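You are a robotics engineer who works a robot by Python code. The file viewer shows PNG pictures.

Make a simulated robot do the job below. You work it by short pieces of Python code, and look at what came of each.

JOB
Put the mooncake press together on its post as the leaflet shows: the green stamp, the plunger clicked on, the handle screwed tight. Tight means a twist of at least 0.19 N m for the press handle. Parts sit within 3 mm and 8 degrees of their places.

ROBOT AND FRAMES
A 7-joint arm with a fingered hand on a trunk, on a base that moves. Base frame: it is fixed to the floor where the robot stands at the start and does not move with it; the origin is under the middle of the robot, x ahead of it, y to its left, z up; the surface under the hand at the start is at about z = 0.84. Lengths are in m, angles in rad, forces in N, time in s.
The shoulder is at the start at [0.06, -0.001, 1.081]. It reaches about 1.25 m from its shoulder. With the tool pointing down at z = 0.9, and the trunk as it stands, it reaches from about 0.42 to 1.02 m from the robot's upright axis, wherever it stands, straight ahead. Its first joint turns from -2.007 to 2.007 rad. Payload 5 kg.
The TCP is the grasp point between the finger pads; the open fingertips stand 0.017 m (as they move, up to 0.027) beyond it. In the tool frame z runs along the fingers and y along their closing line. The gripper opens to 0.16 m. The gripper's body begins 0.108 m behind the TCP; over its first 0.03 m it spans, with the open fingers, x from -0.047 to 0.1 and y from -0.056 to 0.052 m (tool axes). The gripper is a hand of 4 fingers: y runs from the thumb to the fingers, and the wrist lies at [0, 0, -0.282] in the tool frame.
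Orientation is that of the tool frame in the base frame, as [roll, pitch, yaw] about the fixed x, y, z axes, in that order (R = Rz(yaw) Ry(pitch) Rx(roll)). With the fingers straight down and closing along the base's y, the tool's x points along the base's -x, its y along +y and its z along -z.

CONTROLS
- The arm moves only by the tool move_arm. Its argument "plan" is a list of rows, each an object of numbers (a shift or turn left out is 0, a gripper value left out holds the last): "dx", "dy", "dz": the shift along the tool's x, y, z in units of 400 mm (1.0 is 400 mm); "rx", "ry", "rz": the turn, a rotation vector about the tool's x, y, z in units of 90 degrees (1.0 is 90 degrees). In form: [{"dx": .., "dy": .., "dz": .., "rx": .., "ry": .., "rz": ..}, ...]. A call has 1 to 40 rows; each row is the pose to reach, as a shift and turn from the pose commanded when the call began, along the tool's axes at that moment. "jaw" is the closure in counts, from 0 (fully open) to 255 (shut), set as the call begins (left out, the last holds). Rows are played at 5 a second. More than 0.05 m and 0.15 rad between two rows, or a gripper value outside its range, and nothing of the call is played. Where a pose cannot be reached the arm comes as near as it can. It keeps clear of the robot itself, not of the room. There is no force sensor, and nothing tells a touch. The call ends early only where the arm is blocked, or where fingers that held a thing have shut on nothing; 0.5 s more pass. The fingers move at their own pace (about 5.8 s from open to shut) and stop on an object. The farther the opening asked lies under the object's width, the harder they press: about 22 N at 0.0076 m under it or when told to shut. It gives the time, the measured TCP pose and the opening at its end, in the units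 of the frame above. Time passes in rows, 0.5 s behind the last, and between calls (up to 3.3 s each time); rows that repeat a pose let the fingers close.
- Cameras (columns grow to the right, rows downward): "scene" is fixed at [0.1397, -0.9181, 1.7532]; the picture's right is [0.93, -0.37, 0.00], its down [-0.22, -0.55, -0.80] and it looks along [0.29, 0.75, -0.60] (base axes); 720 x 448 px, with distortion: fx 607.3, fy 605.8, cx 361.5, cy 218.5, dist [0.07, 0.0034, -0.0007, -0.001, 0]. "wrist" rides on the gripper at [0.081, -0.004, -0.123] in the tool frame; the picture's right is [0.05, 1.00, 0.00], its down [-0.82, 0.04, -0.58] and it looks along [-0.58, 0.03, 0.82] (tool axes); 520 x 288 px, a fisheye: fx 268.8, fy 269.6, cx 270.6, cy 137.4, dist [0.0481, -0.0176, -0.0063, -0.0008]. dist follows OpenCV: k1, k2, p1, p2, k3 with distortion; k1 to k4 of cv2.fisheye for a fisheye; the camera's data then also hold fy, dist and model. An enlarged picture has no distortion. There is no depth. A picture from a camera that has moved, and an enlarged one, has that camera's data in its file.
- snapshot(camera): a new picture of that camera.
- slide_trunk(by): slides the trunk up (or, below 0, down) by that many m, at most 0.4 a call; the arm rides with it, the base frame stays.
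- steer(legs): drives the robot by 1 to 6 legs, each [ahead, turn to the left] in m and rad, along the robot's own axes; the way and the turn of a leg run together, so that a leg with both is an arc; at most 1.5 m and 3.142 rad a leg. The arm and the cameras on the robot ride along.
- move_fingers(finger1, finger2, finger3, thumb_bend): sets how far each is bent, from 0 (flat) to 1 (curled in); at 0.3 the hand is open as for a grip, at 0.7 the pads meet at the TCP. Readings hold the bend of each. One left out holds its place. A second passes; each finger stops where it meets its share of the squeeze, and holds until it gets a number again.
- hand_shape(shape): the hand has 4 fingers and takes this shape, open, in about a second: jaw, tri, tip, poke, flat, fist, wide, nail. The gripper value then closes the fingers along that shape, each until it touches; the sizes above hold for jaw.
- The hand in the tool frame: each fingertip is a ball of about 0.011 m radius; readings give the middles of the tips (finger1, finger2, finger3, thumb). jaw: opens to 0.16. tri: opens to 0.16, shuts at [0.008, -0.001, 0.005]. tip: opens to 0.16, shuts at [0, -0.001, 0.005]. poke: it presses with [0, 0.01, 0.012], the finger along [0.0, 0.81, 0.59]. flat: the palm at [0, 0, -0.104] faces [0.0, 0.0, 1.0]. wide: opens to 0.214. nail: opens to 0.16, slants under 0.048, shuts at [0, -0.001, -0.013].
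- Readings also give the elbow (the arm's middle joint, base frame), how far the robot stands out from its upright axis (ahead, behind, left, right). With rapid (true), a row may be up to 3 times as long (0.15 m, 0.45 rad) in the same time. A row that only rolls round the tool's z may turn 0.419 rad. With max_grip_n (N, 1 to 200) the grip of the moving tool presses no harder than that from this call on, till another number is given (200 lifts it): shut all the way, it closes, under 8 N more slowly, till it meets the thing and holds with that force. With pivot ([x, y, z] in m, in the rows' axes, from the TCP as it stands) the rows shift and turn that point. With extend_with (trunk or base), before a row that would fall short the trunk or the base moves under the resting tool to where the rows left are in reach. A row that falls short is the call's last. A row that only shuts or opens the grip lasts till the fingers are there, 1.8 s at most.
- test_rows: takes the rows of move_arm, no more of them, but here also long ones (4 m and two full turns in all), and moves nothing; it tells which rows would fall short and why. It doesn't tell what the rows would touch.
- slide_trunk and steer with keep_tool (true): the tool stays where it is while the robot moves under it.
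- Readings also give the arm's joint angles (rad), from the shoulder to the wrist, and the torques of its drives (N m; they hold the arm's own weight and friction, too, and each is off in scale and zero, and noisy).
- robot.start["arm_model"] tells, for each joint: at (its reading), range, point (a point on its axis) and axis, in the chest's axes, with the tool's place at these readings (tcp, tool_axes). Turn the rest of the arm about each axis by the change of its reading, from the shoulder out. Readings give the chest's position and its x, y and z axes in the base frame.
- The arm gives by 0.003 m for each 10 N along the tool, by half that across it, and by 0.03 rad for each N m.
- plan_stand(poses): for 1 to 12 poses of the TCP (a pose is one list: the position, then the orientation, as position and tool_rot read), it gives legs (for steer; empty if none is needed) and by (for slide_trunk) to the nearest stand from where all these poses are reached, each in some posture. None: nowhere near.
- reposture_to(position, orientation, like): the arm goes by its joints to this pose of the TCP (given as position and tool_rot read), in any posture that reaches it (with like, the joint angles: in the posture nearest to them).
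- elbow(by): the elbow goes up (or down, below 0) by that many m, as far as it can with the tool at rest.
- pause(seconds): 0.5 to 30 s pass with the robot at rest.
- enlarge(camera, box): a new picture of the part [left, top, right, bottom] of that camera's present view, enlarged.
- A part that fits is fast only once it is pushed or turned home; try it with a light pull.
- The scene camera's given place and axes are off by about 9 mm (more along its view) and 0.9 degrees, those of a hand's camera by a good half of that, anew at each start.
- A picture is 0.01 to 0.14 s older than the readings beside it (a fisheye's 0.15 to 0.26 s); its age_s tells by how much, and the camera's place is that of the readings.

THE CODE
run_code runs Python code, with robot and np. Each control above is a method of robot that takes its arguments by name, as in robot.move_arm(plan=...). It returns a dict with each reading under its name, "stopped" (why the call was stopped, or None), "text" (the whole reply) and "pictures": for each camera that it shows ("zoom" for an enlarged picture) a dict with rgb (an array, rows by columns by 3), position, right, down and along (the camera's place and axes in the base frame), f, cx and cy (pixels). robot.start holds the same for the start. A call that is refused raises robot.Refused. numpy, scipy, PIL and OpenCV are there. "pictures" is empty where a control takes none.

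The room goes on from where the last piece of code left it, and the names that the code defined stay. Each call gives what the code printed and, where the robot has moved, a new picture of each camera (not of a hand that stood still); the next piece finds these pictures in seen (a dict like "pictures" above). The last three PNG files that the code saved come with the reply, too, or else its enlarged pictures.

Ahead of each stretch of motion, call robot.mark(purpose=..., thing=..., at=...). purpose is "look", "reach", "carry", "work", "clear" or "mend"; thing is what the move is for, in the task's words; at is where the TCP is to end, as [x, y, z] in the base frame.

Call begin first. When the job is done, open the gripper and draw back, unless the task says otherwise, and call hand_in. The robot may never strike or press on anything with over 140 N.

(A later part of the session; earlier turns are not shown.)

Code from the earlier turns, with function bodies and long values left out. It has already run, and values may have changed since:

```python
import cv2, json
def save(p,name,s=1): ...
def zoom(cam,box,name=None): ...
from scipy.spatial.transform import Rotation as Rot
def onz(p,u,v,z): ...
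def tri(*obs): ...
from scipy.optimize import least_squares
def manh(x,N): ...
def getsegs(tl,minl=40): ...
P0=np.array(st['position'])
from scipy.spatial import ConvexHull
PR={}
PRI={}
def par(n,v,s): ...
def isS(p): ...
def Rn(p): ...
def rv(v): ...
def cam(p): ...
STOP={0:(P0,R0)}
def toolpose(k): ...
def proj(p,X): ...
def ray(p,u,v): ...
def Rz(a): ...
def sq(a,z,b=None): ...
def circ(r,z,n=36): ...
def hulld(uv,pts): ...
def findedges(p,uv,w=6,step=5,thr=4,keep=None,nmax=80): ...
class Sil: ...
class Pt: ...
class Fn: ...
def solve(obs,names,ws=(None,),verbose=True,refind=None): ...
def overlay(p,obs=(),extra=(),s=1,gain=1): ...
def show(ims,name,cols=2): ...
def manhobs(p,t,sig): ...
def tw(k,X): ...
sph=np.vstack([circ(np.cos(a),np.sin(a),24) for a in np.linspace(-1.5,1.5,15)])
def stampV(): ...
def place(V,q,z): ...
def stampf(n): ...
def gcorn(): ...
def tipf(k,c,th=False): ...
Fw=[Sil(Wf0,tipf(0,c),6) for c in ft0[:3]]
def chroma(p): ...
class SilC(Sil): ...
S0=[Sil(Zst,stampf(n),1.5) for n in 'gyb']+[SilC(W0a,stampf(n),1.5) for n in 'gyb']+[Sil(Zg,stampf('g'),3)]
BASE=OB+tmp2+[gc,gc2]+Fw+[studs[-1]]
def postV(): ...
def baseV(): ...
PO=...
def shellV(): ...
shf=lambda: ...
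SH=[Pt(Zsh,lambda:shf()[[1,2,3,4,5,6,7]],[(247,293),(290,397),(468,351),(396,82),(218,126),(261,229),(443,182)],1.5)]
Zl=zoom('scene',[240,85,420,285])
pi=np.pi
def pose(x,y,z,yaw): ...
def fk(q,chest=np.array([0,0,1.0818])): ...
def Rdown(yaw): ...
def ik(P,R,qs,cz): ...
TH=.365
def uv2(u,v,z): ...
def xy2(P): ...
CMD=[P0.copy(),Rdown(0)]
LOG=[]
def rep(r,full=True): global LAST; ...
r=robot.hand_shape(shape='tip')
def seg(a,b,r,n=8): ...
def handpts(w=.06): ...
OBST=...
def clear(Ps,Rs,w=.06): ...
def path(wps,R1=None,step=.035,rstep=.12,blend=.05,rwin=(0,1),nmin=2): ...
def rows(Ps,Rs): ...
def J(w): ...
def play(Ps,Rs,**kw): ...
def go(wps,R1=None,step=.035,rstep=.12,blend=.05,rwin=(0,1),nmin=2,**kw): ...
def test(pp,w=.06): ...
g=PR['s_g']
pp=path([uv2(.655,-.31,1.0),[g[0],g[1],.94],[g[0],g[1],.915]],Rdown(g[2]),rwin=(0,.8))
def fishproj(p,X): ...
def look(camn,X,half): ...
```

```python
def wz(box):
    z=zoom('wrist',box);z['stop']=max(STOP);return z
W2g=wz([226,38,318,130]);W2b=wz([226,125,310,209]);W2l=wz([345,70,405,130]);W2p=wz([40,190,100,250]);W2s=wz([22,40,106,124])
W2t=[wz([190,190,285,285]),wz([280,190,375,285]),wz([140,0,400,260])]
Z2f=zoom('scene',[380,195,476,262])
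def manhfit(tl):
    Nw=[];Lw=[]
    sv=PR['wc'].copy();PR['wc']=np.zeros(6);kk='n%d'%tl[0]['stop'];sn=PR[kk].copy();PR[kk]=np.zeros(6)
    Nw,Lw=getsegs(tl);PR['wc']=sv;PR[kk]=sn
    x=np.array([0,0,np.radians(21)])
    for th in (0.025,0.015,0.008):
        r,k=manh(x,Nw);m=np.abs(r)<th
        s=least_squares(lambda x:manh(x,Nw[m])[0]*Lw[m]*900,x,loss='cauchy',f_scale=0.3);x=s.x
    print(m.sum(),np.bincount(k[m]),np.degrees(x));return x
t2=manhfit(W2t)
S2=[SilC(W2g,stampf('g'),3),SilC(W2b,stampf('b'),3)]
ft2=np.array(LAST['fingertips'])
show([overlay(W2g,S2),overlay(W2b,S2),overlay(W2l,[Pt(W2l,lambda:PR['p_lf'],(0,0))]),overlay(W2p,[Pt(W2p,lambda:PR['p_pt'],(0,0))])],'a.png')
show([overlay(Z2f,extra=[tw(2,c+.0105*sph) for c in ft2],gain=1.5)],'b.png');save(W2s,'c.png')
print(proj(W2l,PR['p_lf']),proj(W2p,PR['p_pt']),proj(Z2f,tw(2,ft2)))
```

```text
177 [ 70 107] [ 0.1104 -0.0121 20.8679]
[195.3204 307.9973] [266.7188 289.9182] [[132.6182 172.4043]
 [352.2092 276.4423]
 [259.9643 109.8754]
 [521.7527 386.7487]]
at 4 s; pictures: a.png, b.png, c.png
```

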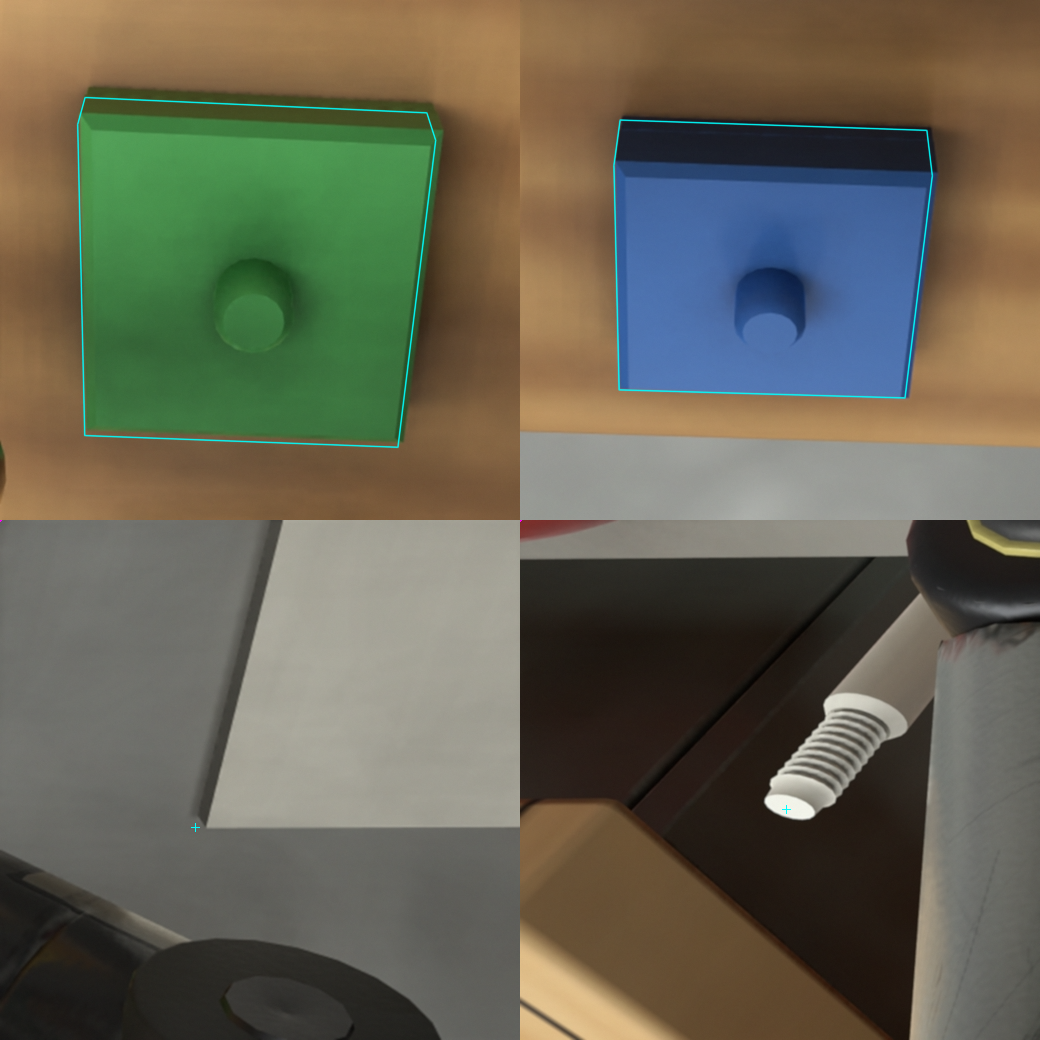

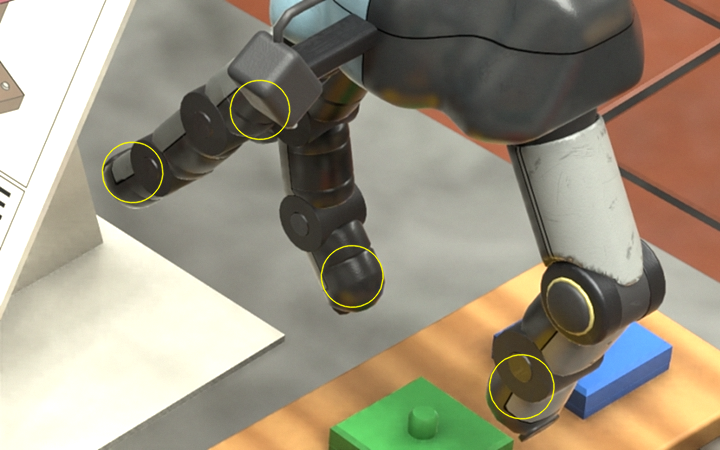

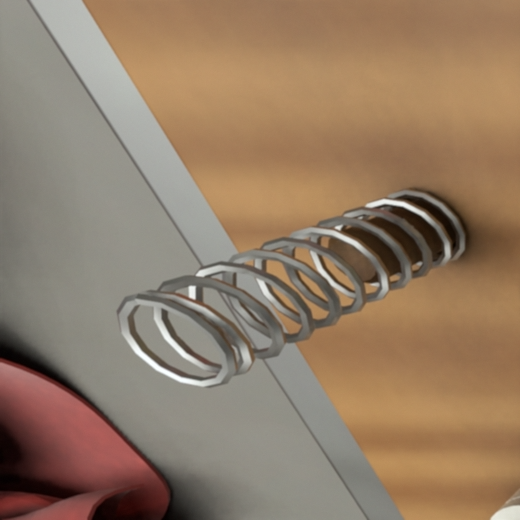

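```python
P2=[Pt(W2l,lambda:PR['p_lf'],(207,307),3),Pt(W2p,lambda:PR['p_pt'],(270,287),3),Pt(W2g,lambda:[*PR['s_g'][:2],PR['zb'][0]+PR['hs'][0]],(253,323),2),Pt(W2b,lambda:[*PR['s_b'][:2],PR['zb'][0]+PR['hs'][0]],(250,333),2),
    Pt(W2g,lambda:stampf('g')()[[6,5,10,9]],[(78,113),(443,130),(91,130),(431,146)],2),manhobs(W2g,t2,.001)]
BASE+=S0+P2+S2
names=['sc','wc','room','zb','sd','hs','s_g','s_y','s_b','p_lf','p_pt','p_tc','fr','n0','n2']
solve(BASE,names,ws=(14,6),refind=S2)
W2f=wz([312,90,402,180]);W2th=wz([142,80,232,170]);Z2a=zoom('scene',[410,215,450,240]);Z2b=zoom('scene',[438,234,478,259])
E=[tw(2,ft2[1]+.011*sph),tw(2,ft2[3]+.013*sph)]
show([overlay(p,extra=E,gain=2) for p in (W2th,W2f,Z2b,Z2a)],'a.png')
show([overlay(W2g,S2+P2),overlay(W2b,S2+P2)],'b.png')
```

```text
sc [ 0.0037 -0.0023  0.0056  0.0052  0.0065 -0.0007] +- [0.0033 0.0007 0.0036 0.0004 0.0025 0.0019]
wc [-0.0006  0.0005 -0.0002 -0.0013  0.0035  0.    ] +- [0.0006 0.0003 0.001  0.0009 0.0019 0.0026]
room [0.3675] +- [0.0031]
zb [0.8511] +- [0.0011]
sd [0.0218 0.0103 0.0016 0.0015] +- [0.0001 0.0001 0.0001 0.0002]
hs [0.0197] +- [0.0002]
s_g [0.7    0.002  0.3116] +- [0.0006 0.0008 0.0035]
s_y [ 0.624  -0.0224  0.3105] +- [0.0005 0.0008 0.0054]
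s_b [0.7758 0.0264 0.3107] +- [0.0007 0.001  0.0046]
p_lf [0.6915 0.0881 0.8427] +- [0.0009 0.0016 0.0022]
p_pt [ 0.8062 -0.1116  0.9484] +- [0.001 0.001 0.001]
p_tc [ 0.9309 -0.1431  0.8389] +- [0.0021 0.0017 0.0022]
fr [0.0096 0.0125] +- [0.0001 0.001 ]
n0 [-0.0002  0.0002  0.0001  0.0007 -0.0004 -0.0004] +- [0.0004 0.0003 0.0004 0.0009 0.0008 0.0008]
n2 [ 0.0002 -0.0002 -0.0001 -0.0007 -0.      0.0006] +- [0.0004 0.0003 0.0004 0.0009 0.0008 0.0008]
med res [(3, 0.28), (3, 0.64), (6, 0.4), (2, 0.19), (2, 0.4), (2, 0.21), (2, 0.66), (2, 0.37), (2, 0.46), (12, 0.71), (6, 0.62), (38, 0.25), (34, 0.16), (26, 0.3), (2, 0.19), (80, 0.11), (80, 0.13), (80, 0.07), (71, 0.35), (80, 0.18), (62, 0.37), (79, 0.09), (2, 0.31), (2, 0.18), (2, 0.32), (2, 0.24), (8, 0.64), (3, 0.53), (80, 0.09), (80, 0.05)]
at 4 s; pictures: a.png, b.png
```

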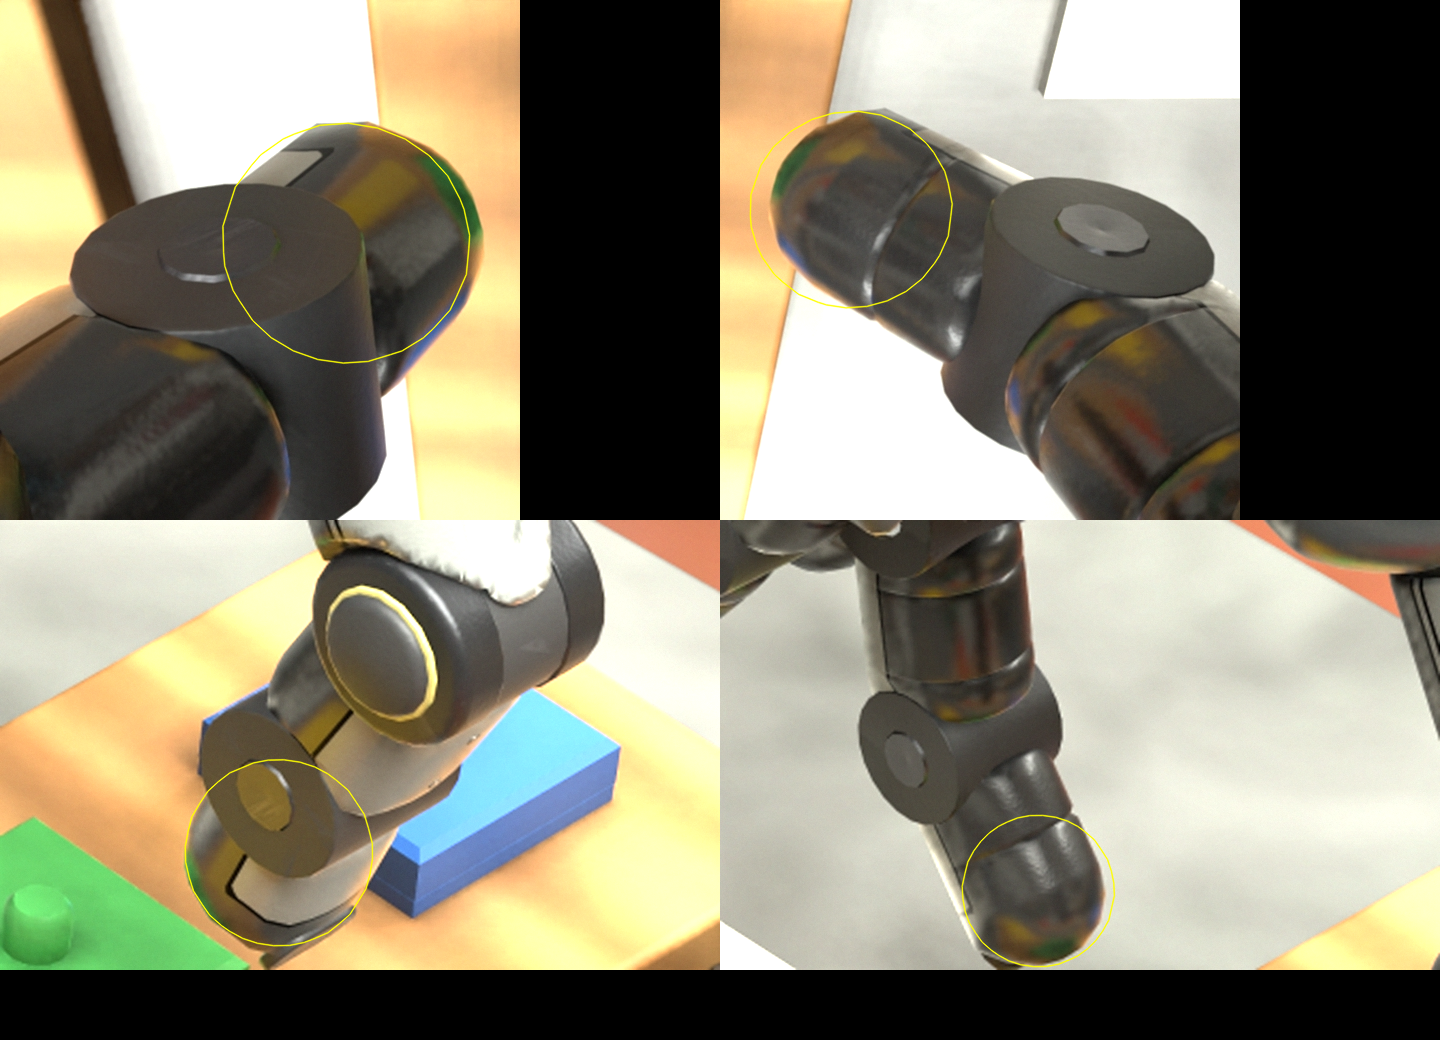

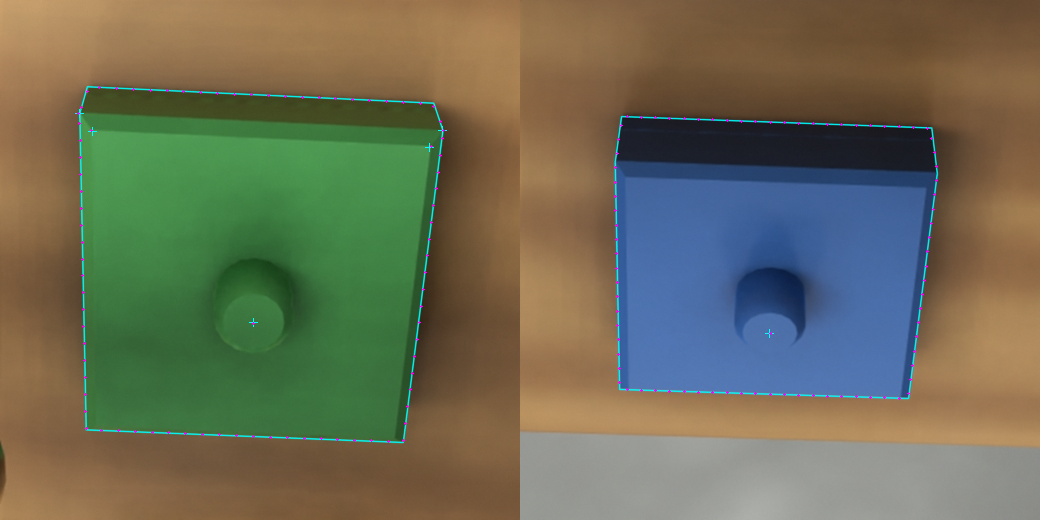

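```python
par('fr2',[0.],.001)
def tipg(k,c,r): return lambda: tw(k,np.array(c)+(r+PR['fr2'][0])*sph)
F2=[Sil(W2th,tipg(2,ft2[3],.013),4),Sil(W2f,tipg(2,ft2[1],.011),4),Sil(Z2b,tipg(2,ft2[3],.013),4),Sil(Z2a,tipg(2,ft2[1],.011),4)]
F2[0].pts=np.array([(483,235),(466,180),(425,143),(474,290)],float)
F2[1].pts=np.array([(50,205),(62,160),(100,122),(62,255)],float)
F2[2].pts=np.array([(187,345),(200,385),(235,418)],float)
F2[3].pts=np.array([(385,372),(372,412),(335,440)],float)
for o in Fw: o.sig=60
solve(BASE+F2,names)
def onx(p,u,v,k,x):
    T,R=toolpose(k);o,d=ray(p,u,v);o=R.T@(o-T);d=R.T@d;return o+d*(x-o[0])/d[0]
Z2c=zoom('scene',[436,243,468,263]);Z2d=zoom('scene',[410,226,442,246])
E=[tw(2,ft2[1]+.011*sph),tw(2,ft2[3]+.013*sph)]
show([overlay(p,extra=E,gain=2) for p in (W2th,W2f,Z2c,Z2d)],'a.png')
```

```text
sc [ 0.0029 -0.002   0.0047  0.0051  0.0076  0.    ] +- [0.003  0.0007 0.0033 0.0004 0.0024 0.0018]
wc [-0.0023  0.0005 -0.0009 -0.0014  0.0031  0.001 ] +- [0.0003 0.0003 0.0006 0.001  0.0019 0.0024]
room [0.3663] +- [0.0029]
zb [0.8518] +- [0.0008]
sd [0.0218 0.0102 0.0016 0.0015] +- [0.0001 0.0001 0.0001 0.0002]
hs [0.0197] +- [0.0002]
s_g [0.6999 0.0002 0.3103] +- [0.0005 0.0005 0.0034]
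s_y [ 0.624  -0.024   0.3092] +- [0.0005 0.0004 0.0053]
s_b [0.7758 0.0245 0.3095] +- [0.0006 0.0006 0.0045]
p_lf [0.6915 0.0863 0.8435] +- [0.001  0.0014 0.002 ]
p_pt [ 0.806  -0.1134  0.949 ] +- [0.0008 0.0007 0.0007]
p_tc [ 0.9306 -0.145   0.8396] +- [0.0019 0.0015 0.002 ]
fr [0.0102 0.0125] +- [0.0007 0.001 ]
n0 [-0.      0.0003  0.0001  0.0008 -0.0003 -0.0005] +- [0.0003 0.0003 0.0004 0.0009 0.0009 0.0008]
n2 [ 0.     -0.0002 -0.0001 -0.0008 -0.      0.0006] +- [0.0003 0.0003 0.0004 0.0009 0.0009 0.0008]
med res [(3, 0.21), (3, 0.28), (6, 0.3), (2, 0.2), (2, 0.42), (2, 0.26), (2, 0.71), (2, 0.33), (2, 0.45), (12, 0.72), (6, 0.61), (38, 0.07), (34, 0.05), (26, 0.05), (2, 0.22), (80, 0.11), (80, 0.14), (80, 0.08), (71, 0.36), (80, 0.18), (62, 0.37), (79, 0.08), (2, 0.31), (2, 0.2), (2, 0.33), (2, 0.26), (8, 0.61), (3, 0.53), (80, 0.11), (80, 0.04), (4, 0.32), (4, 1.02), (3, 0.83), (3, 0.18)]
at 4 s; pictures: a.png
```

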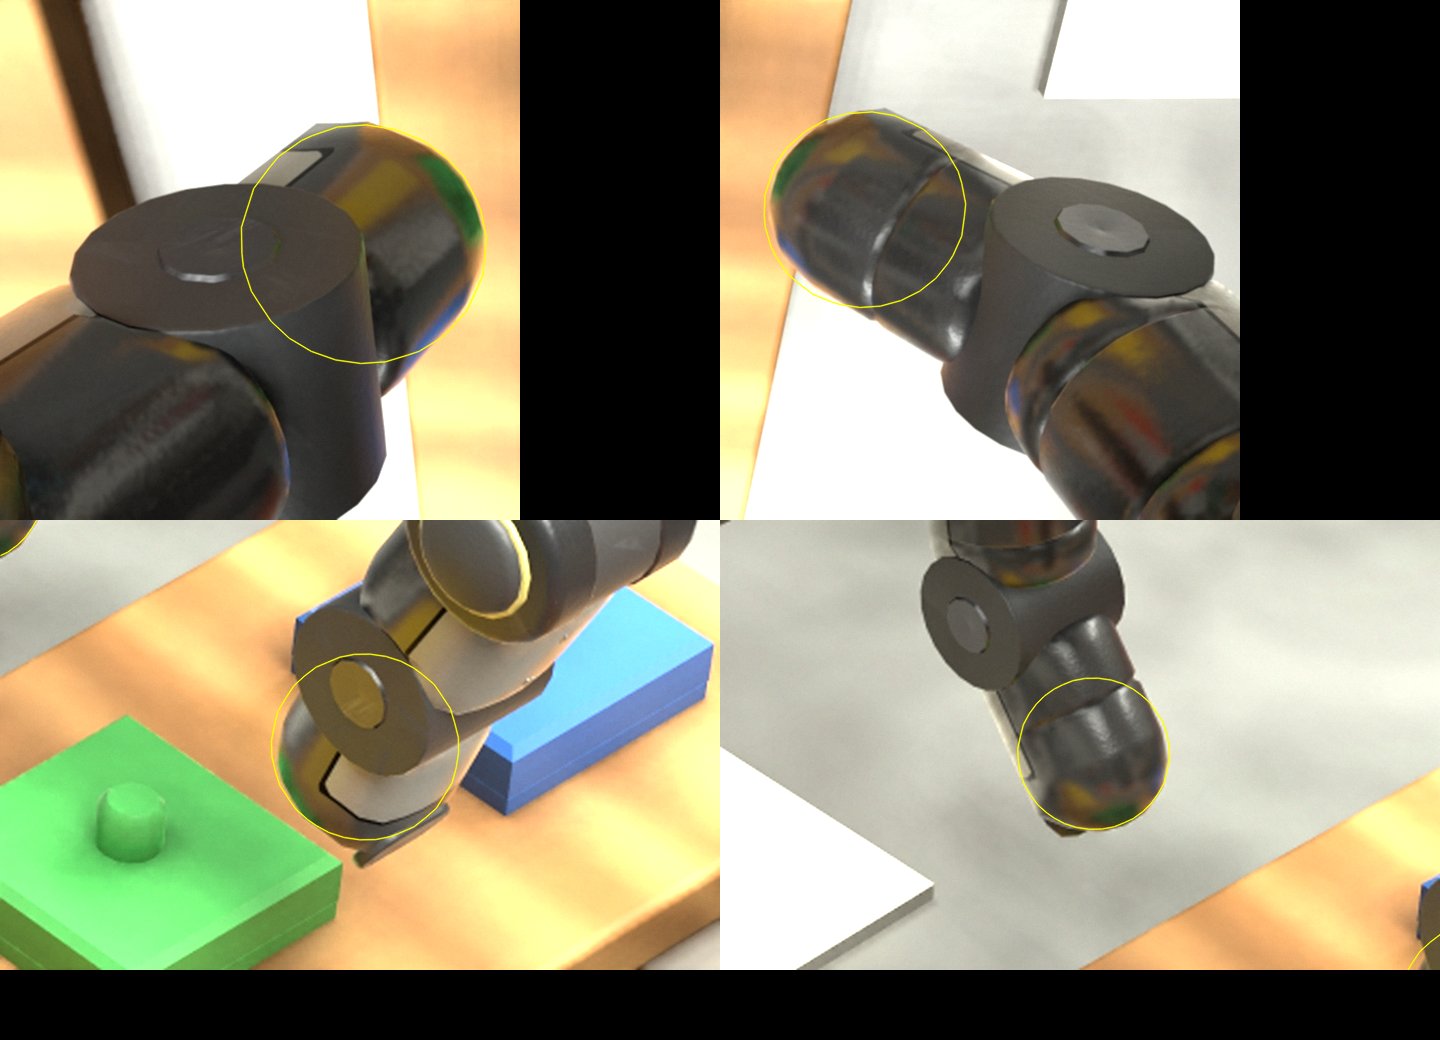

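```python
BASE+=F2
print(onx(Z2c,358,345,2,.007),onx(Z2d,338,316,2,.006))
g=PR['s_g']
k=go([[g[0],g[1],.8702]],Rdown(g[2]),step=.012,jaw=J(.051))
a=look('scene',[g[0],g[1],.865],22);b=look('wrist',[g[0],g[1],.862],75)
show([overlay(a,gain=1.4),overlay(b,gain=1.4,extra=[stampf('g')()])],'a.png')
```

```text
[ 0.007 -0.048  0.017] [0.006  0.038  0.0178]
stop 3 t 6.2 stopped: None P [ 0.7    -0.0001  0.872 ] err mm [ 0.1 -0.3  1.8] rot err [-0.0009  0.0008 -0.0037] grip 0.0514
 tips [[0.0303, 0.1251, -0.0152], [-0.0005, 0.0357, 0.0052], [-0.0302, 0.1245, -0.0147], [0.0004, -0.0381, 0.0037]] 
 q [0.297, 0.609, 0.387, 1.859, -0.328, 0.738, -1.604] tau [0.65, -36.76, 5.84, -12.52, 0.33, 0.08, -0.23] chest [0.0002, -0.0001, 1.0818]
at 6 s; pictures: scene, wrist, a.png
```

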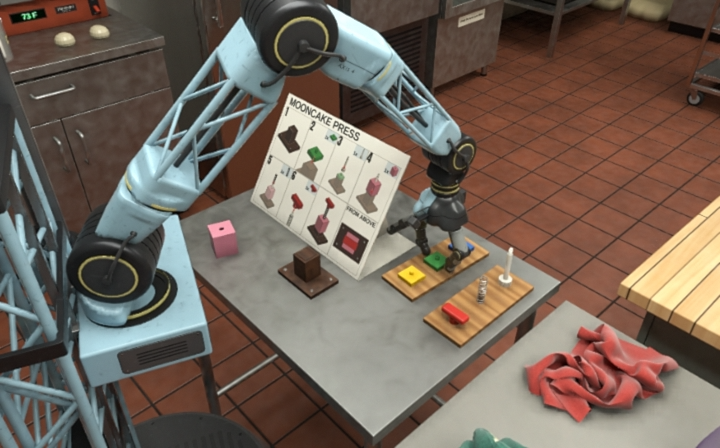

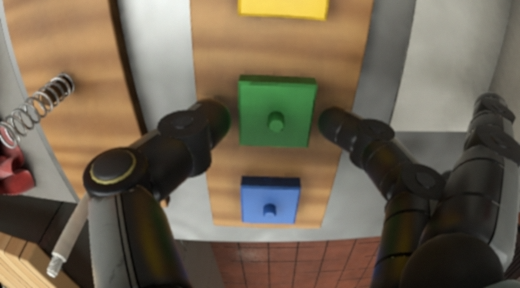

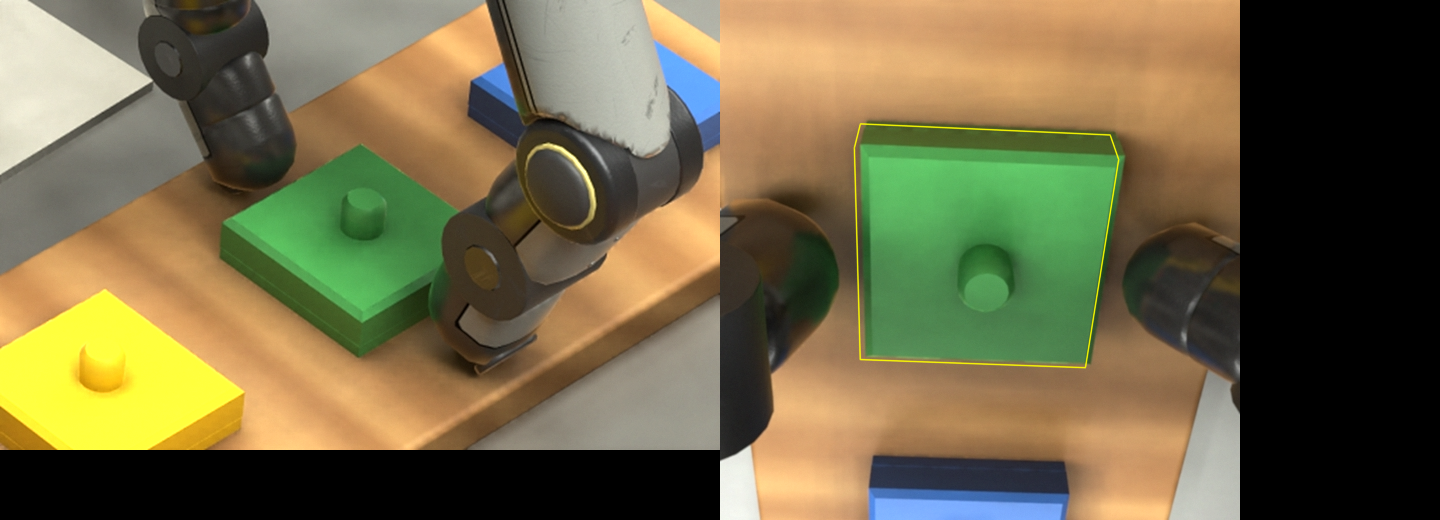

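```python
r=robot.snapshot(camera='wrist');print(r['text']);print(r.keys());print(r['pictures']['wrist']['position'],LAST['pictures']['wrist']['position'],b['position'],b['age_s'])
b2=look('wrist',[g[0],g[1],.862],75);a2=zoom('scene',[432,255,472,280]);a3=zoom('scene',[408,238,448,263])
ft3=np.array(LAST['fingertips']);E=[tw(3,ft3[1]+.011*sph),tw(3,ft3[3]+.013*sph)]
show([overlay(b2,gain=1.4,extra=[stampf('g')()]),overlay(b,gain=1.4,extra=[stampf('g')()]),overlay(a2,gain=1.5,extra=E),overlay(a3,gain=1.5,extra=E)],'a.png')
```

```text
taken
dict_keys(['stopped', 'text', 'taken', 'pictures'])
Traceback (most recent call last):
  File "code24", line 2, in <module>
    r=robot.snapshot(camera='wrist');print(r['text']);print(r.keys());print(r['pictures']['wrist']['position'],LAST['pictures']['wrist']['position'],b['position'],b['age_s'])
                                                                                                               ~~~~~~~~~~~~~~~~^^^^^^^^^
KeyError: 'wrist'
at 6 s; pictures: none, as the robot has not moved
```

```python
b2=look('wrist',[g[0],g[1],.862],75);a2=zoom('scene',[432,255,472,280]);a3=zoom('scene',[408,238,448,263])
print(b['position'],b2['position'],b['right'],b2['right'],b['age_s'],b2['age_s'])
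ft3=np.array(LAST['fingertips']);E=[tw(3,ft3[1]+.011*sph),tw(3,ft3[3]+.013*sph)]
show([overlay(b2,gain=1.4,extra=[stampf('g')()]),overlay(b,gain=1.4,extra=[stampf('g')()]),overlay(a2,gain=1.5,extra=E),overlay(a3,gain=1.5,extra=E)],'a.png')
```

```text
[ 0.6235 -0.0289  0.9959] [ 0.6235 -0.0289  0.9959] [-0.3503  0.9367  0.0006] [-0.3503  0.9367  0.0006] 0.243 0.243
at 6 s; pictures: a.png
```

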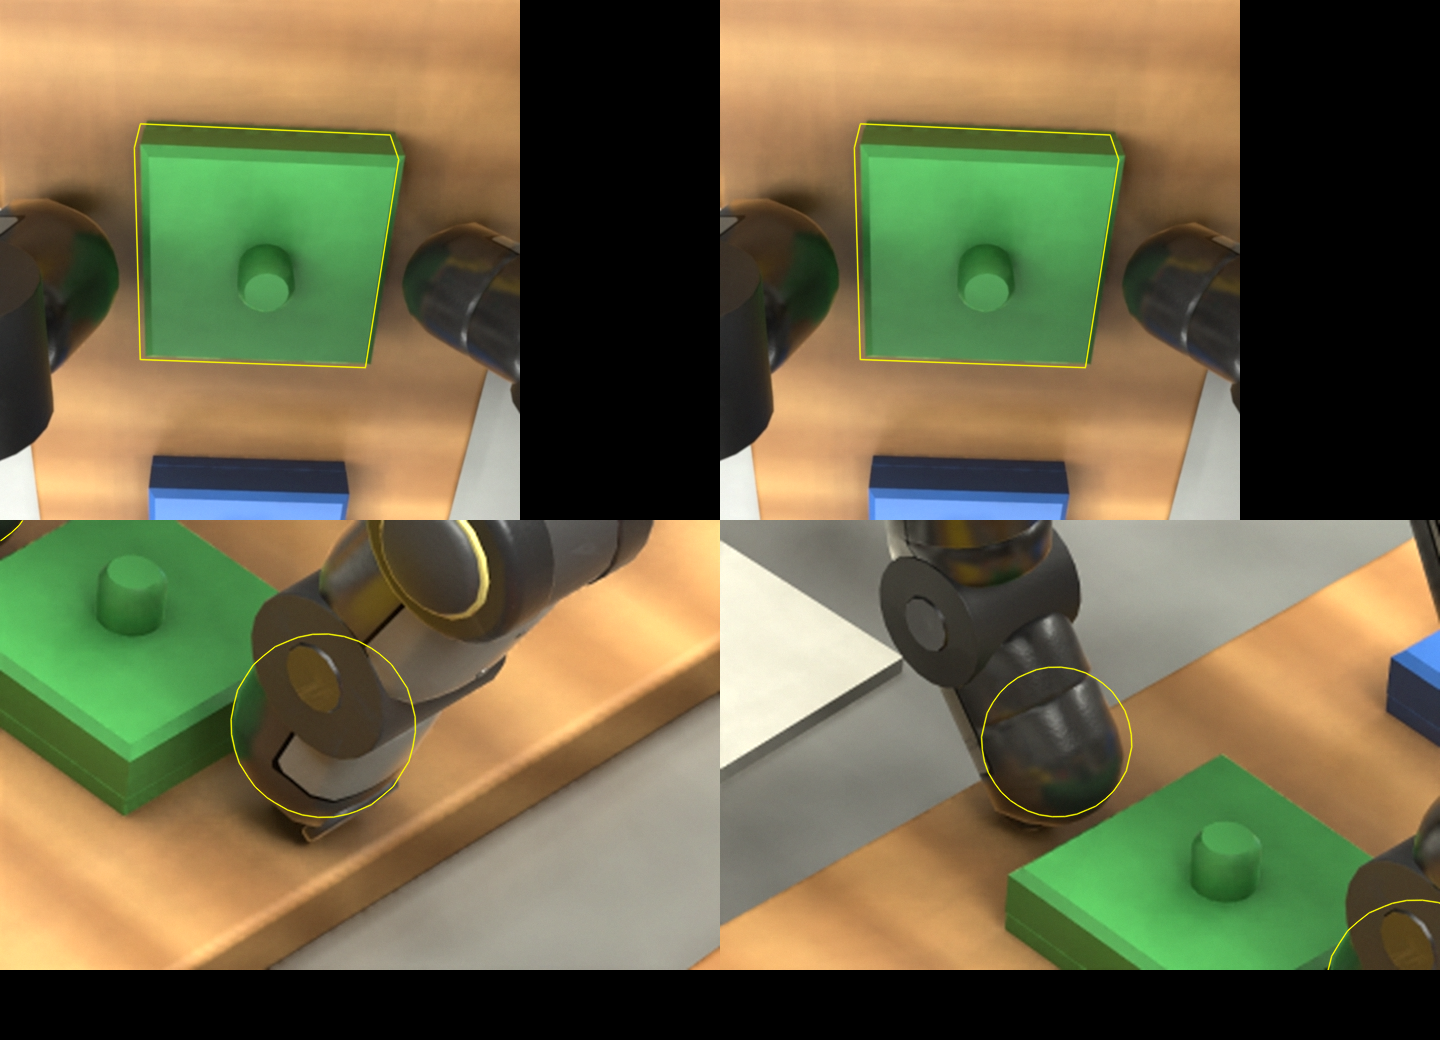

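```python
def loosen(k): PRI['n%d'%k]=(np.zeros(6),np.array([.0006]*3+[.002]*3))
for kk in (0,2,3): loosen(kk)
S3=[SilC(b2,stampf('g'),2)];solve(S3,['n3'],ws=(10,4));print(toolpose(3)[0]-CMD[0])
P=CMD[0]+[0,0,-.0016]
k=play([P]*3,[CMD[1]]*3,jaw=J(.034),max_grip_n=10)
a=look('scene',[g[0],g[1],.865],22);b=look('wrist',[g[0],g[1],.862],75)
show([overlay(a,gain=1.4,extra=[stampf('g')()]),overlay(b,gain=1.4,extra=[stampf('g')()])],'a.png')
```

```text
n3 [ 0.0007 -0.0008  0.0005  0.0001 -0.0006  0.0001] +- [0.0001 0.0001 0.0002 0.002  0.002  0.0017]
med res [(80, 0.13)]
[ 0.0008 -0.0011  0.0023]
stop 4 t 7.3 stopped: None P [0.6998 0.0006 0.8702] err mm [-0.1  0.4  1.6] rot err [ 0.0009 -0.0008 -0.0037] grip 0.0403
 tips [[0.03, 0.1232, -0.0133], [-0.0002, 0.0294, 0.0061], [-0.03, 0.1231, -0.0126], [-0.0002, -0.0337, 0.004]] 
 q [0.298, 0.611, 0.389, 1.859, -0.328, 0.737, -1.604] tau [0.81, -35.26, 5.34, -11.74, 0.33, 0.07, -0.26] chest [0.0002, 0.0, 1.0818]
at 7 s; pictures: scene, wrist, a.png
```

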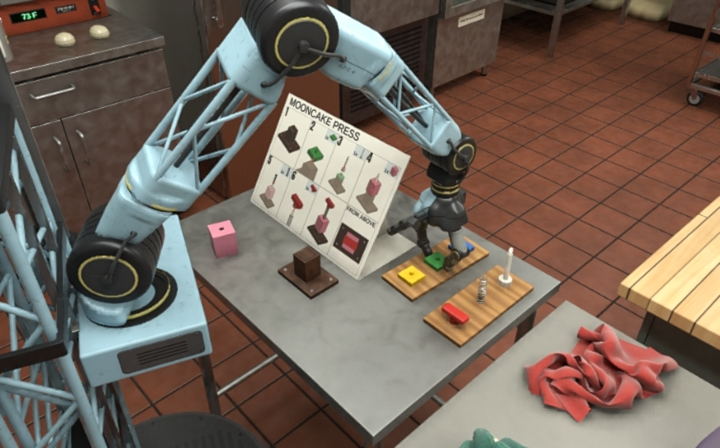

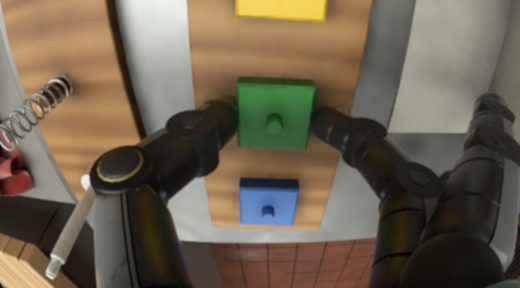

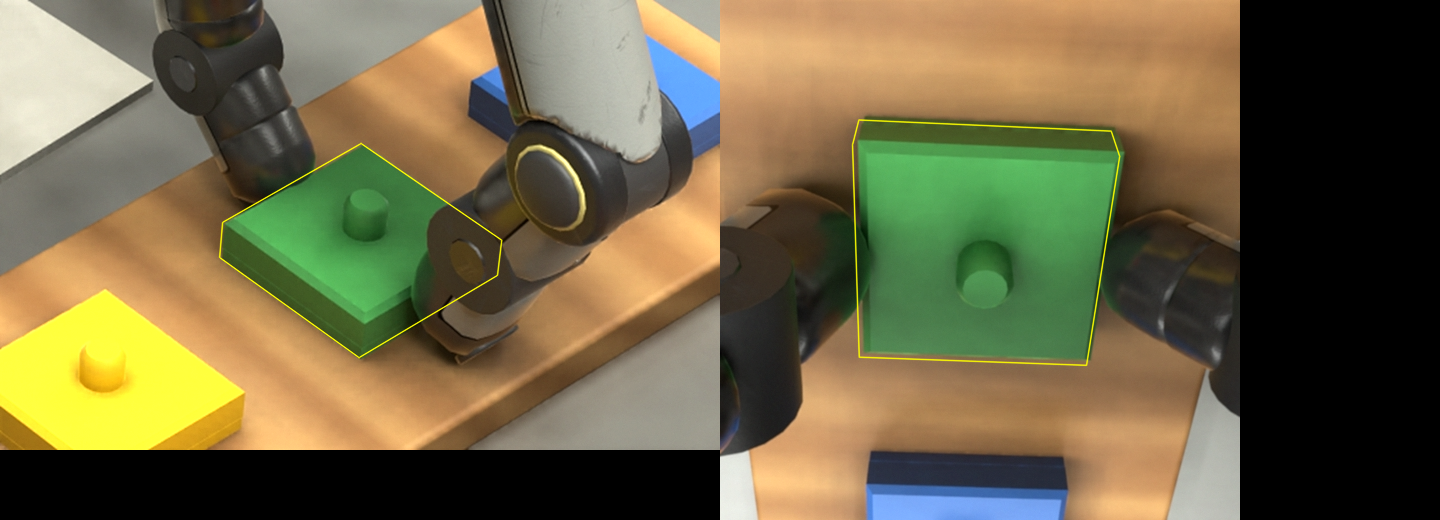

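```python
PR['zt'][:]=PR['zb']-.012
solve(PO+SH,['post','pd','bd','sh','shd'],ws=(30,None))
po=PR['post'];robot.mark(purpose='carry',thing='green stamp',at=[po[0],po[1],.927])
k=go([CMD[0]+[0,0,.022]],step=.008)
a=look('scene',CMD[0]-[0,0,.005],22);b=look('wrist',CMD[0]-[0,0,.008],75)
show([overlay(a,gain=1.4),overlay(b,gain=1.4)],'a.png')
pp=path([CMD[0]+[0,0,.025],uv2(.63,-.325,.96),uv2(.43,-.32,.975),[po[0],po[1],.975],[po[0],po[1],.948]],Rdown(po[2]),blend=.08,step=.04)
test(pp,.044)
```

```text
post [0.4152 0.0727 0.3683] +- [0.0002 0.0005 0.0032]
pd [0.0209 0.0112 0.0688 0.0169 0.002  0.002 ] +- [0.0001 0.0005 0.0005 0.0001 0.001  0.001 ]
bd [0.0393 0.0595] +- [0.0003 0.0003]
sh [0.2641 0.2417 0.0453] +- [0.0002 0.0004 0.0056]
shd [0.0258 0.0609] +- [0.0001 0.0004]
med res [(20, 0.35), (12, 0.26), (14, 0.15)]
stop 5 t 8.6 stopped: None P [0.6998 0.     0.893 ] err mm [-0.1 -0.2  2.4] rot err [-0.0003 -0.0011 -0.0037] grip 0.0386
 tips [[0.0303, 0.109, -0.0015], [0.0001, 0.0293, 0.006], [-0.0306, 0.109, -0.0017], [0.0005, -0.0321, 0.0039]] 
 q [0.307, 0.581, 0.401, 1.852, -0.314, 0.771, -1.614] tau [0.54, -35.58, 6.13, -13.31, 0.57, 0.19, -0.24] chest [0.0002, -0.0001, 1.0818]
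17 rows {'leaflet': np.float64(0.021), 'plunger': np.float64(0.074), 'spring': np.float64(0.031), 'handle': np.float64(0.055), 'post': np.float64(0.011)} every row is in reach
fingertips at the last pose, as now bent (base frame): [[0.348, 0.163, 0.951], [0.405, 0.1, 0.943], [0.404, 0.185, 0.951], [0.427, 0.043, 0.945]]
at 9 s; pictures: scene, wrist, a.png
```

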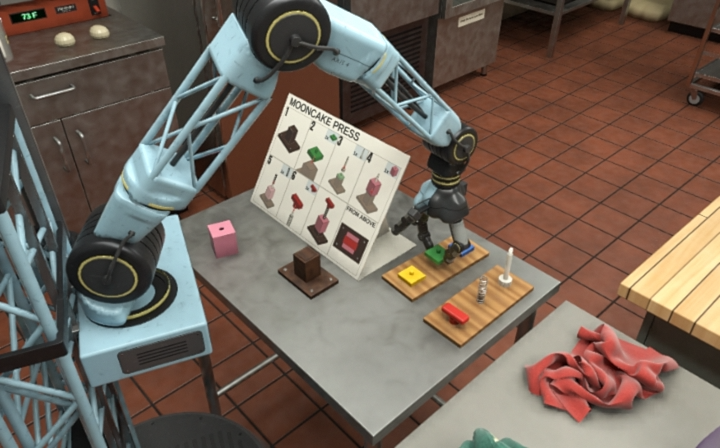

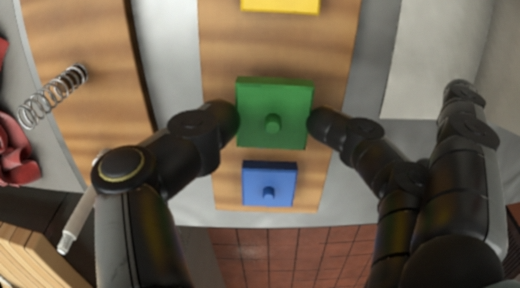

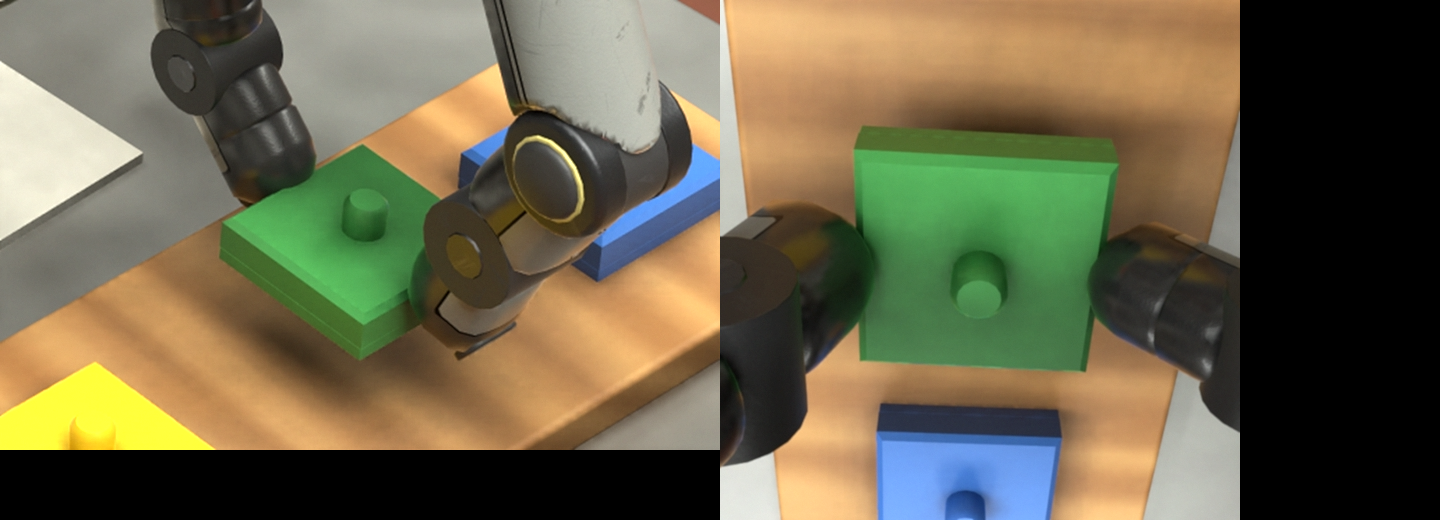

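```python
def free(V,n): q=PR[n];return V@(rv([q[3],q[4],0])@Rz(q[5])).T+q[:3]
def notnear(p,k,tips,rad=.018):
    C=[proj(p,tw(k,np.array(c)+rad*sph)) for c in tips];Es=[ConvexHull(c).equations for c in C]
    return lambda q,n: all((E[:,:2]@q+E[:,2]).max()>0 for E in Es)
def fingermask(p,k,m=0.):
    t=np.array(LAST['fingertips']);f=t[1];h=t[3]
    return notnear(p,k,[f,f+[0,.012,-.012],f+[0,.022,-.025],h,h+[0,-.012,-.012],h+[0,-.022,-.025],h+[0,-.03,-.04],h+[0,-.03,-.06],h+[0,-.025,-.08]],.0165+m)
def inhand(n,k):
    T,R=toolpose(k);q=PR[n];print('in hand',R.T@(q[:3]-T),'tilt deg',np.degrees(q[3:5]),'yaw',q[5])
loosen(5);par('h5',[g[0],g[1],.874,0,0,g[2]],[.003]*3+[.05]*3)
S5=[SilC(p,lambda:free(stampV(),'h5'),1.5,keep=fingermask(p,5)) for p in (a,b)]+[SilC(b,stampf('b'),1.5)]
solve(S5,['h5','n5'],ws=(10,5,3));inhand('h5',5)
show([overlay(a,S5),overlay(b,S5)],'a.png')
```

```text
h5 [ 0.7002 -0.0005  0.8726  0.0212  0.0169  0.3106] +- [0.0002 0.0002 0.0002 0.0057 0.0052 0.004 ]
n5 [ 0.     -0.0009 -0.0004 -0.0014  0.0043  0.    ] +- [0.0002 0.0002 0.0003 0.0019 0.0016 0.0017]
med res [(44, 0.13), (54, 0.26), (49, 0.28)]
in hand [-0.0006  0.0003  0.0201] tilt deg [1.2144 0.9694] yaw 0.31061752658101177
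at 9 s; pictures: a.png
```

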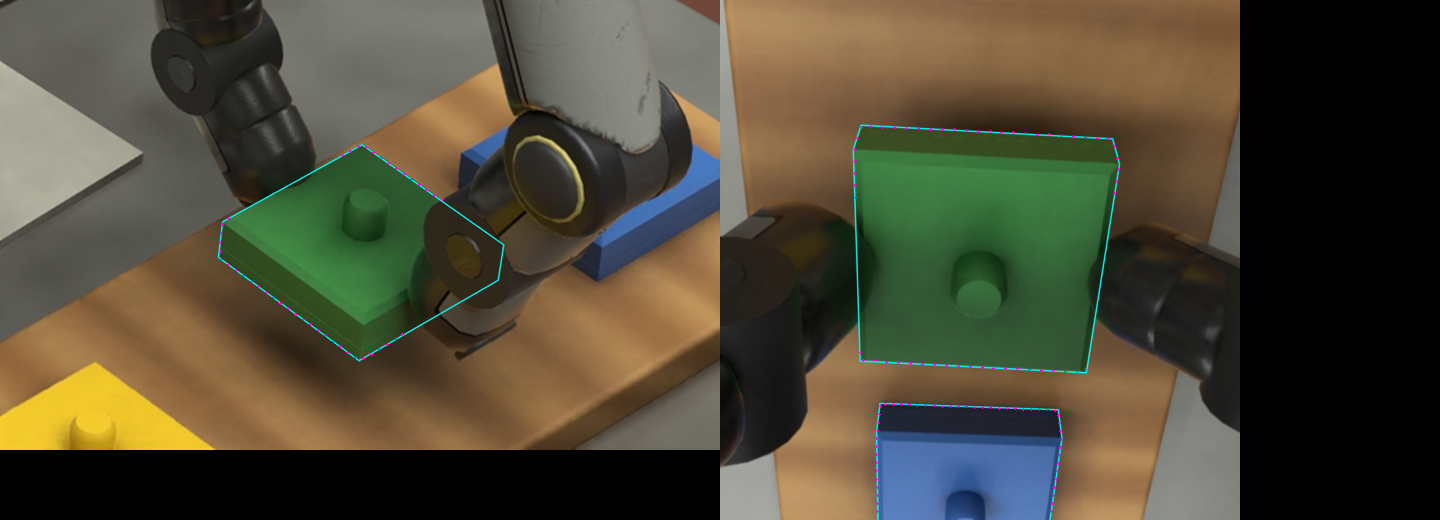

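```python
k=rep(robot.pause(seconds=1.0))
a=look('scene',CMD[0]-[0,0,.005],22);b=look('wrist',CMD[0]-[0,0,.008],75)
loosen(k);par('h6',PR['h5'],[.003]*3+[.05]*3)
S6=[SilC(p,lambda:free(stampV(),'h6'),1.5,keep=fingermask(p,k)) for p in (a,b)]+[SilC(b,stampf('b'),1.5)]
solve(S6,['h6','n6'],ws=(10,5,3));inhand('h6',6)
show([overlay(a,S6),overlay(b,S6)],'a.png')
```

```text
stop 6 t 9.6 stopped: None P [0.6999 0.     0.8927] err mm [-0.  -0.2  2.1] rot err [-0.0009  0.0008 -0.0037] grip 0.0386
 tips [[0.0303, 0.109, -0.0015], [0.0001, 0.0293, 0.006], [-0.0306, 0.109, -0.0017], [0.0005, -0.0321, 0.0039]] 
 q [0.307, 0.583, 0.401, 1.852, -0.314, 0.771, -1.614] tau [0.57, -35.86, 5.98, -12.97, 0.48, 0.12, -0.22] chest [0.0003, -0.0001, 1.0818]
h6 [ 0.7004 -0.0004  0.8722  0.0189  0.0076  0.3086] +- [0.0002 0.0002 0.0002 0.0056 0.0052 0.0039]
n6 [-0.0001 -0.0008  0.     -0.     -0.0009 -0.0006] +- [0.0002 0.0002 0.0003 0.0019 0.0016 0.0017]
med res [(44, 0.14), (54, 0.19), (50, 0.1)]
in hand [-0.0008  0.0003  0.0205] tilt deg [1.081  0.4337] yaw 0.3085856722559319
at 10 s; pictures: scene, wrist, a.png
```

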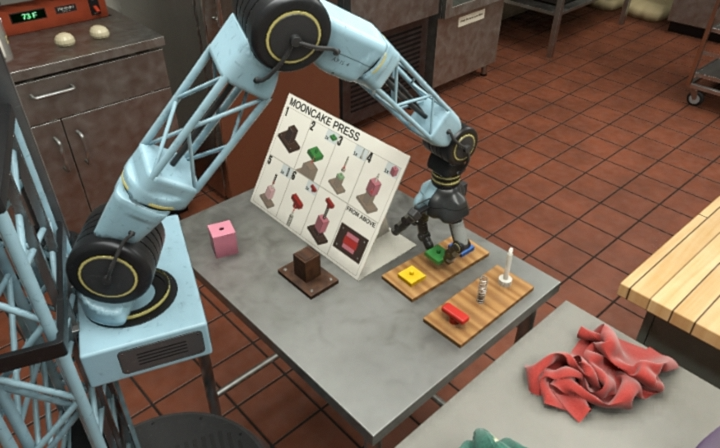

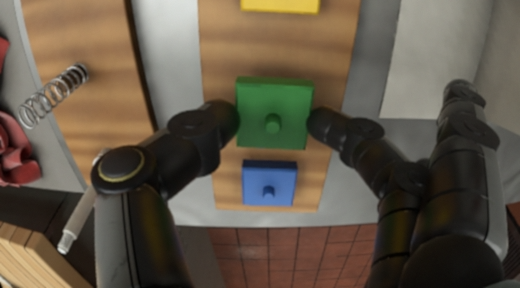

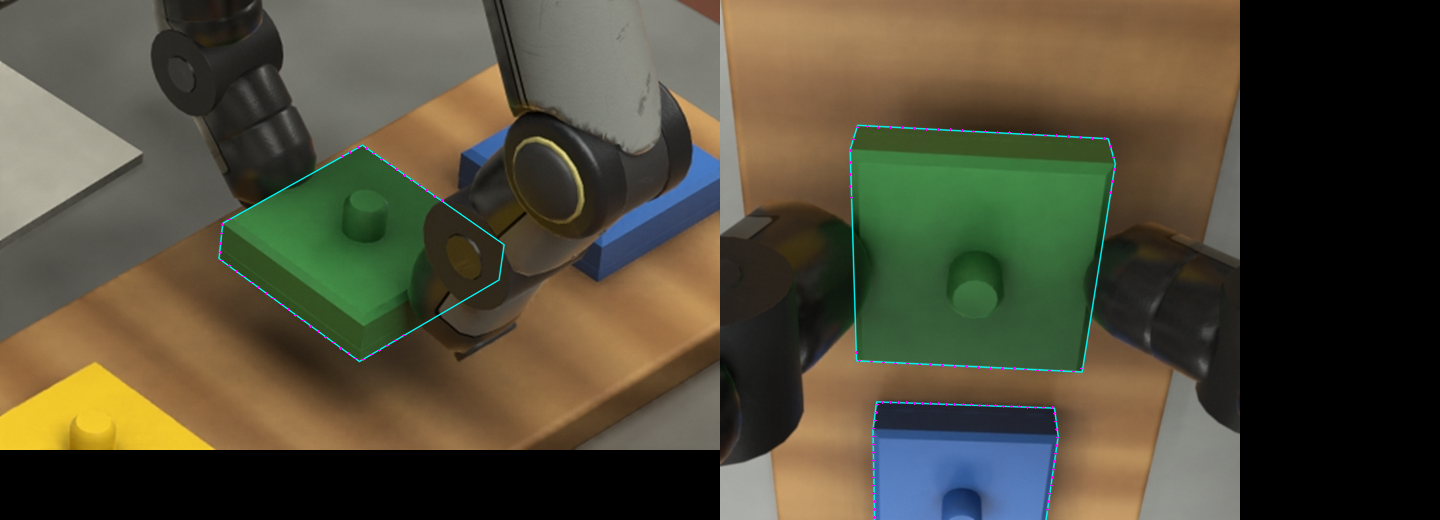

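```python
def path(wps,R1=None,step=.035,rstep=.12,blend=.05,rwin=(0,1),nmin=2):
    W=[CMD[0]]+[np.array(w,float) for w in wps];R1=CMD[1] if R1 is None else R1
    pts=[W[0]]
    for i in range(1,len(W)-1):
        a=W[i]-W[i-1];b=W[i+1]-W[i];la=np.linalg.norm(a);lb=np.linalg.norm(b)
        A=W[i]-a/la*min(blend,la/2);B=W[i]+b/lb*min(blend,lb/2)
        pts+=[(1-t)**2*A+2*t*(1-t)*W[i]+t*t*B for t in np.linspace(0,1,15)]
    pts=np.array(pts+[W[-1]]);s=np.r_[0,np.cumsum(np.linalg.norm(np.diff(pts,axis=0),axis=1)+1e-12)]
    w=cv2.Rodrigues(CMD[1].T@R1)[0].ravel()
    for n in range(nmin,200):
        k=np.arange(n)+.5;v=np.minimum(np.minimum(1,k/2.5),np.sin(np.minimum(1,(n-k)/5)*pi/2)**2);u=np.cumsum(v)/v.sum()
        ur=np.clip((u-rwin[0])/(rwin[1]-rwin[0]),0,1)
        if np.diff(np.r_[0,u]).max()*s[-1]<=step and np.diff(np.r_[0,ur]).max()*np.linalg.norm(w)<=rstep: break
    return [np.array([np.interp(a*s[-1],s,pts[:,j]) for j in range(3)]) for a in u],[CMD[1]@rv(w*a) for a in ur]
k=go([CMD[0]+[0,0,.025],uv2(.63,-.325,.96),uv2(.43,-.32,.975),[po[0],po[1],.975],[po[0],po[1],.948]],Rdown(po[2]),blend=.08,step=.035)
loosen(k)
A7=look('scene',[po[0],po[1],.905],36);B7=look('wrist',[po[0],po[1],.905],70);B7w=look('wrist',[po[0],po[1],.88],110)
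par('h7',[po[0],po[1],.93,0,0,po[2]],[.003]*3+[.05]*3)
show([overlay(p,extra=[postV(),baseV(),free(stampV(),'h7')],gain=1.4) for p in (A7,B7,B7w)],'a.png')
```

```text
stop 7 t 13.2 stopped: stopped in row 15: the held thing left the tool; the commanded pose is now the measured one P [0.4364 0.0311 0.975 ] err mm [ 21.2 -41.6  27. ] rot err [-0.0016  0.0026 -0.0067] grip 0.032
 tips [[0.03, 0.1244, -0.0148], [0.0001, 0.0274, 0.0072], [-0.0296, 0.1253, -0.0155], [-0.0005, -0.0293, 0.004]] 
 q [0.382, 0.005, 0.466, 2.431, -0.005, 0.705, -1.845] tau [0.64, -11.85, 1.01, -13.2, 0.39, 0.17, -0.25] chest [0.0004, 0.0, 1.0818]
at 13 s; pictures: scene, wrist, a.png
```

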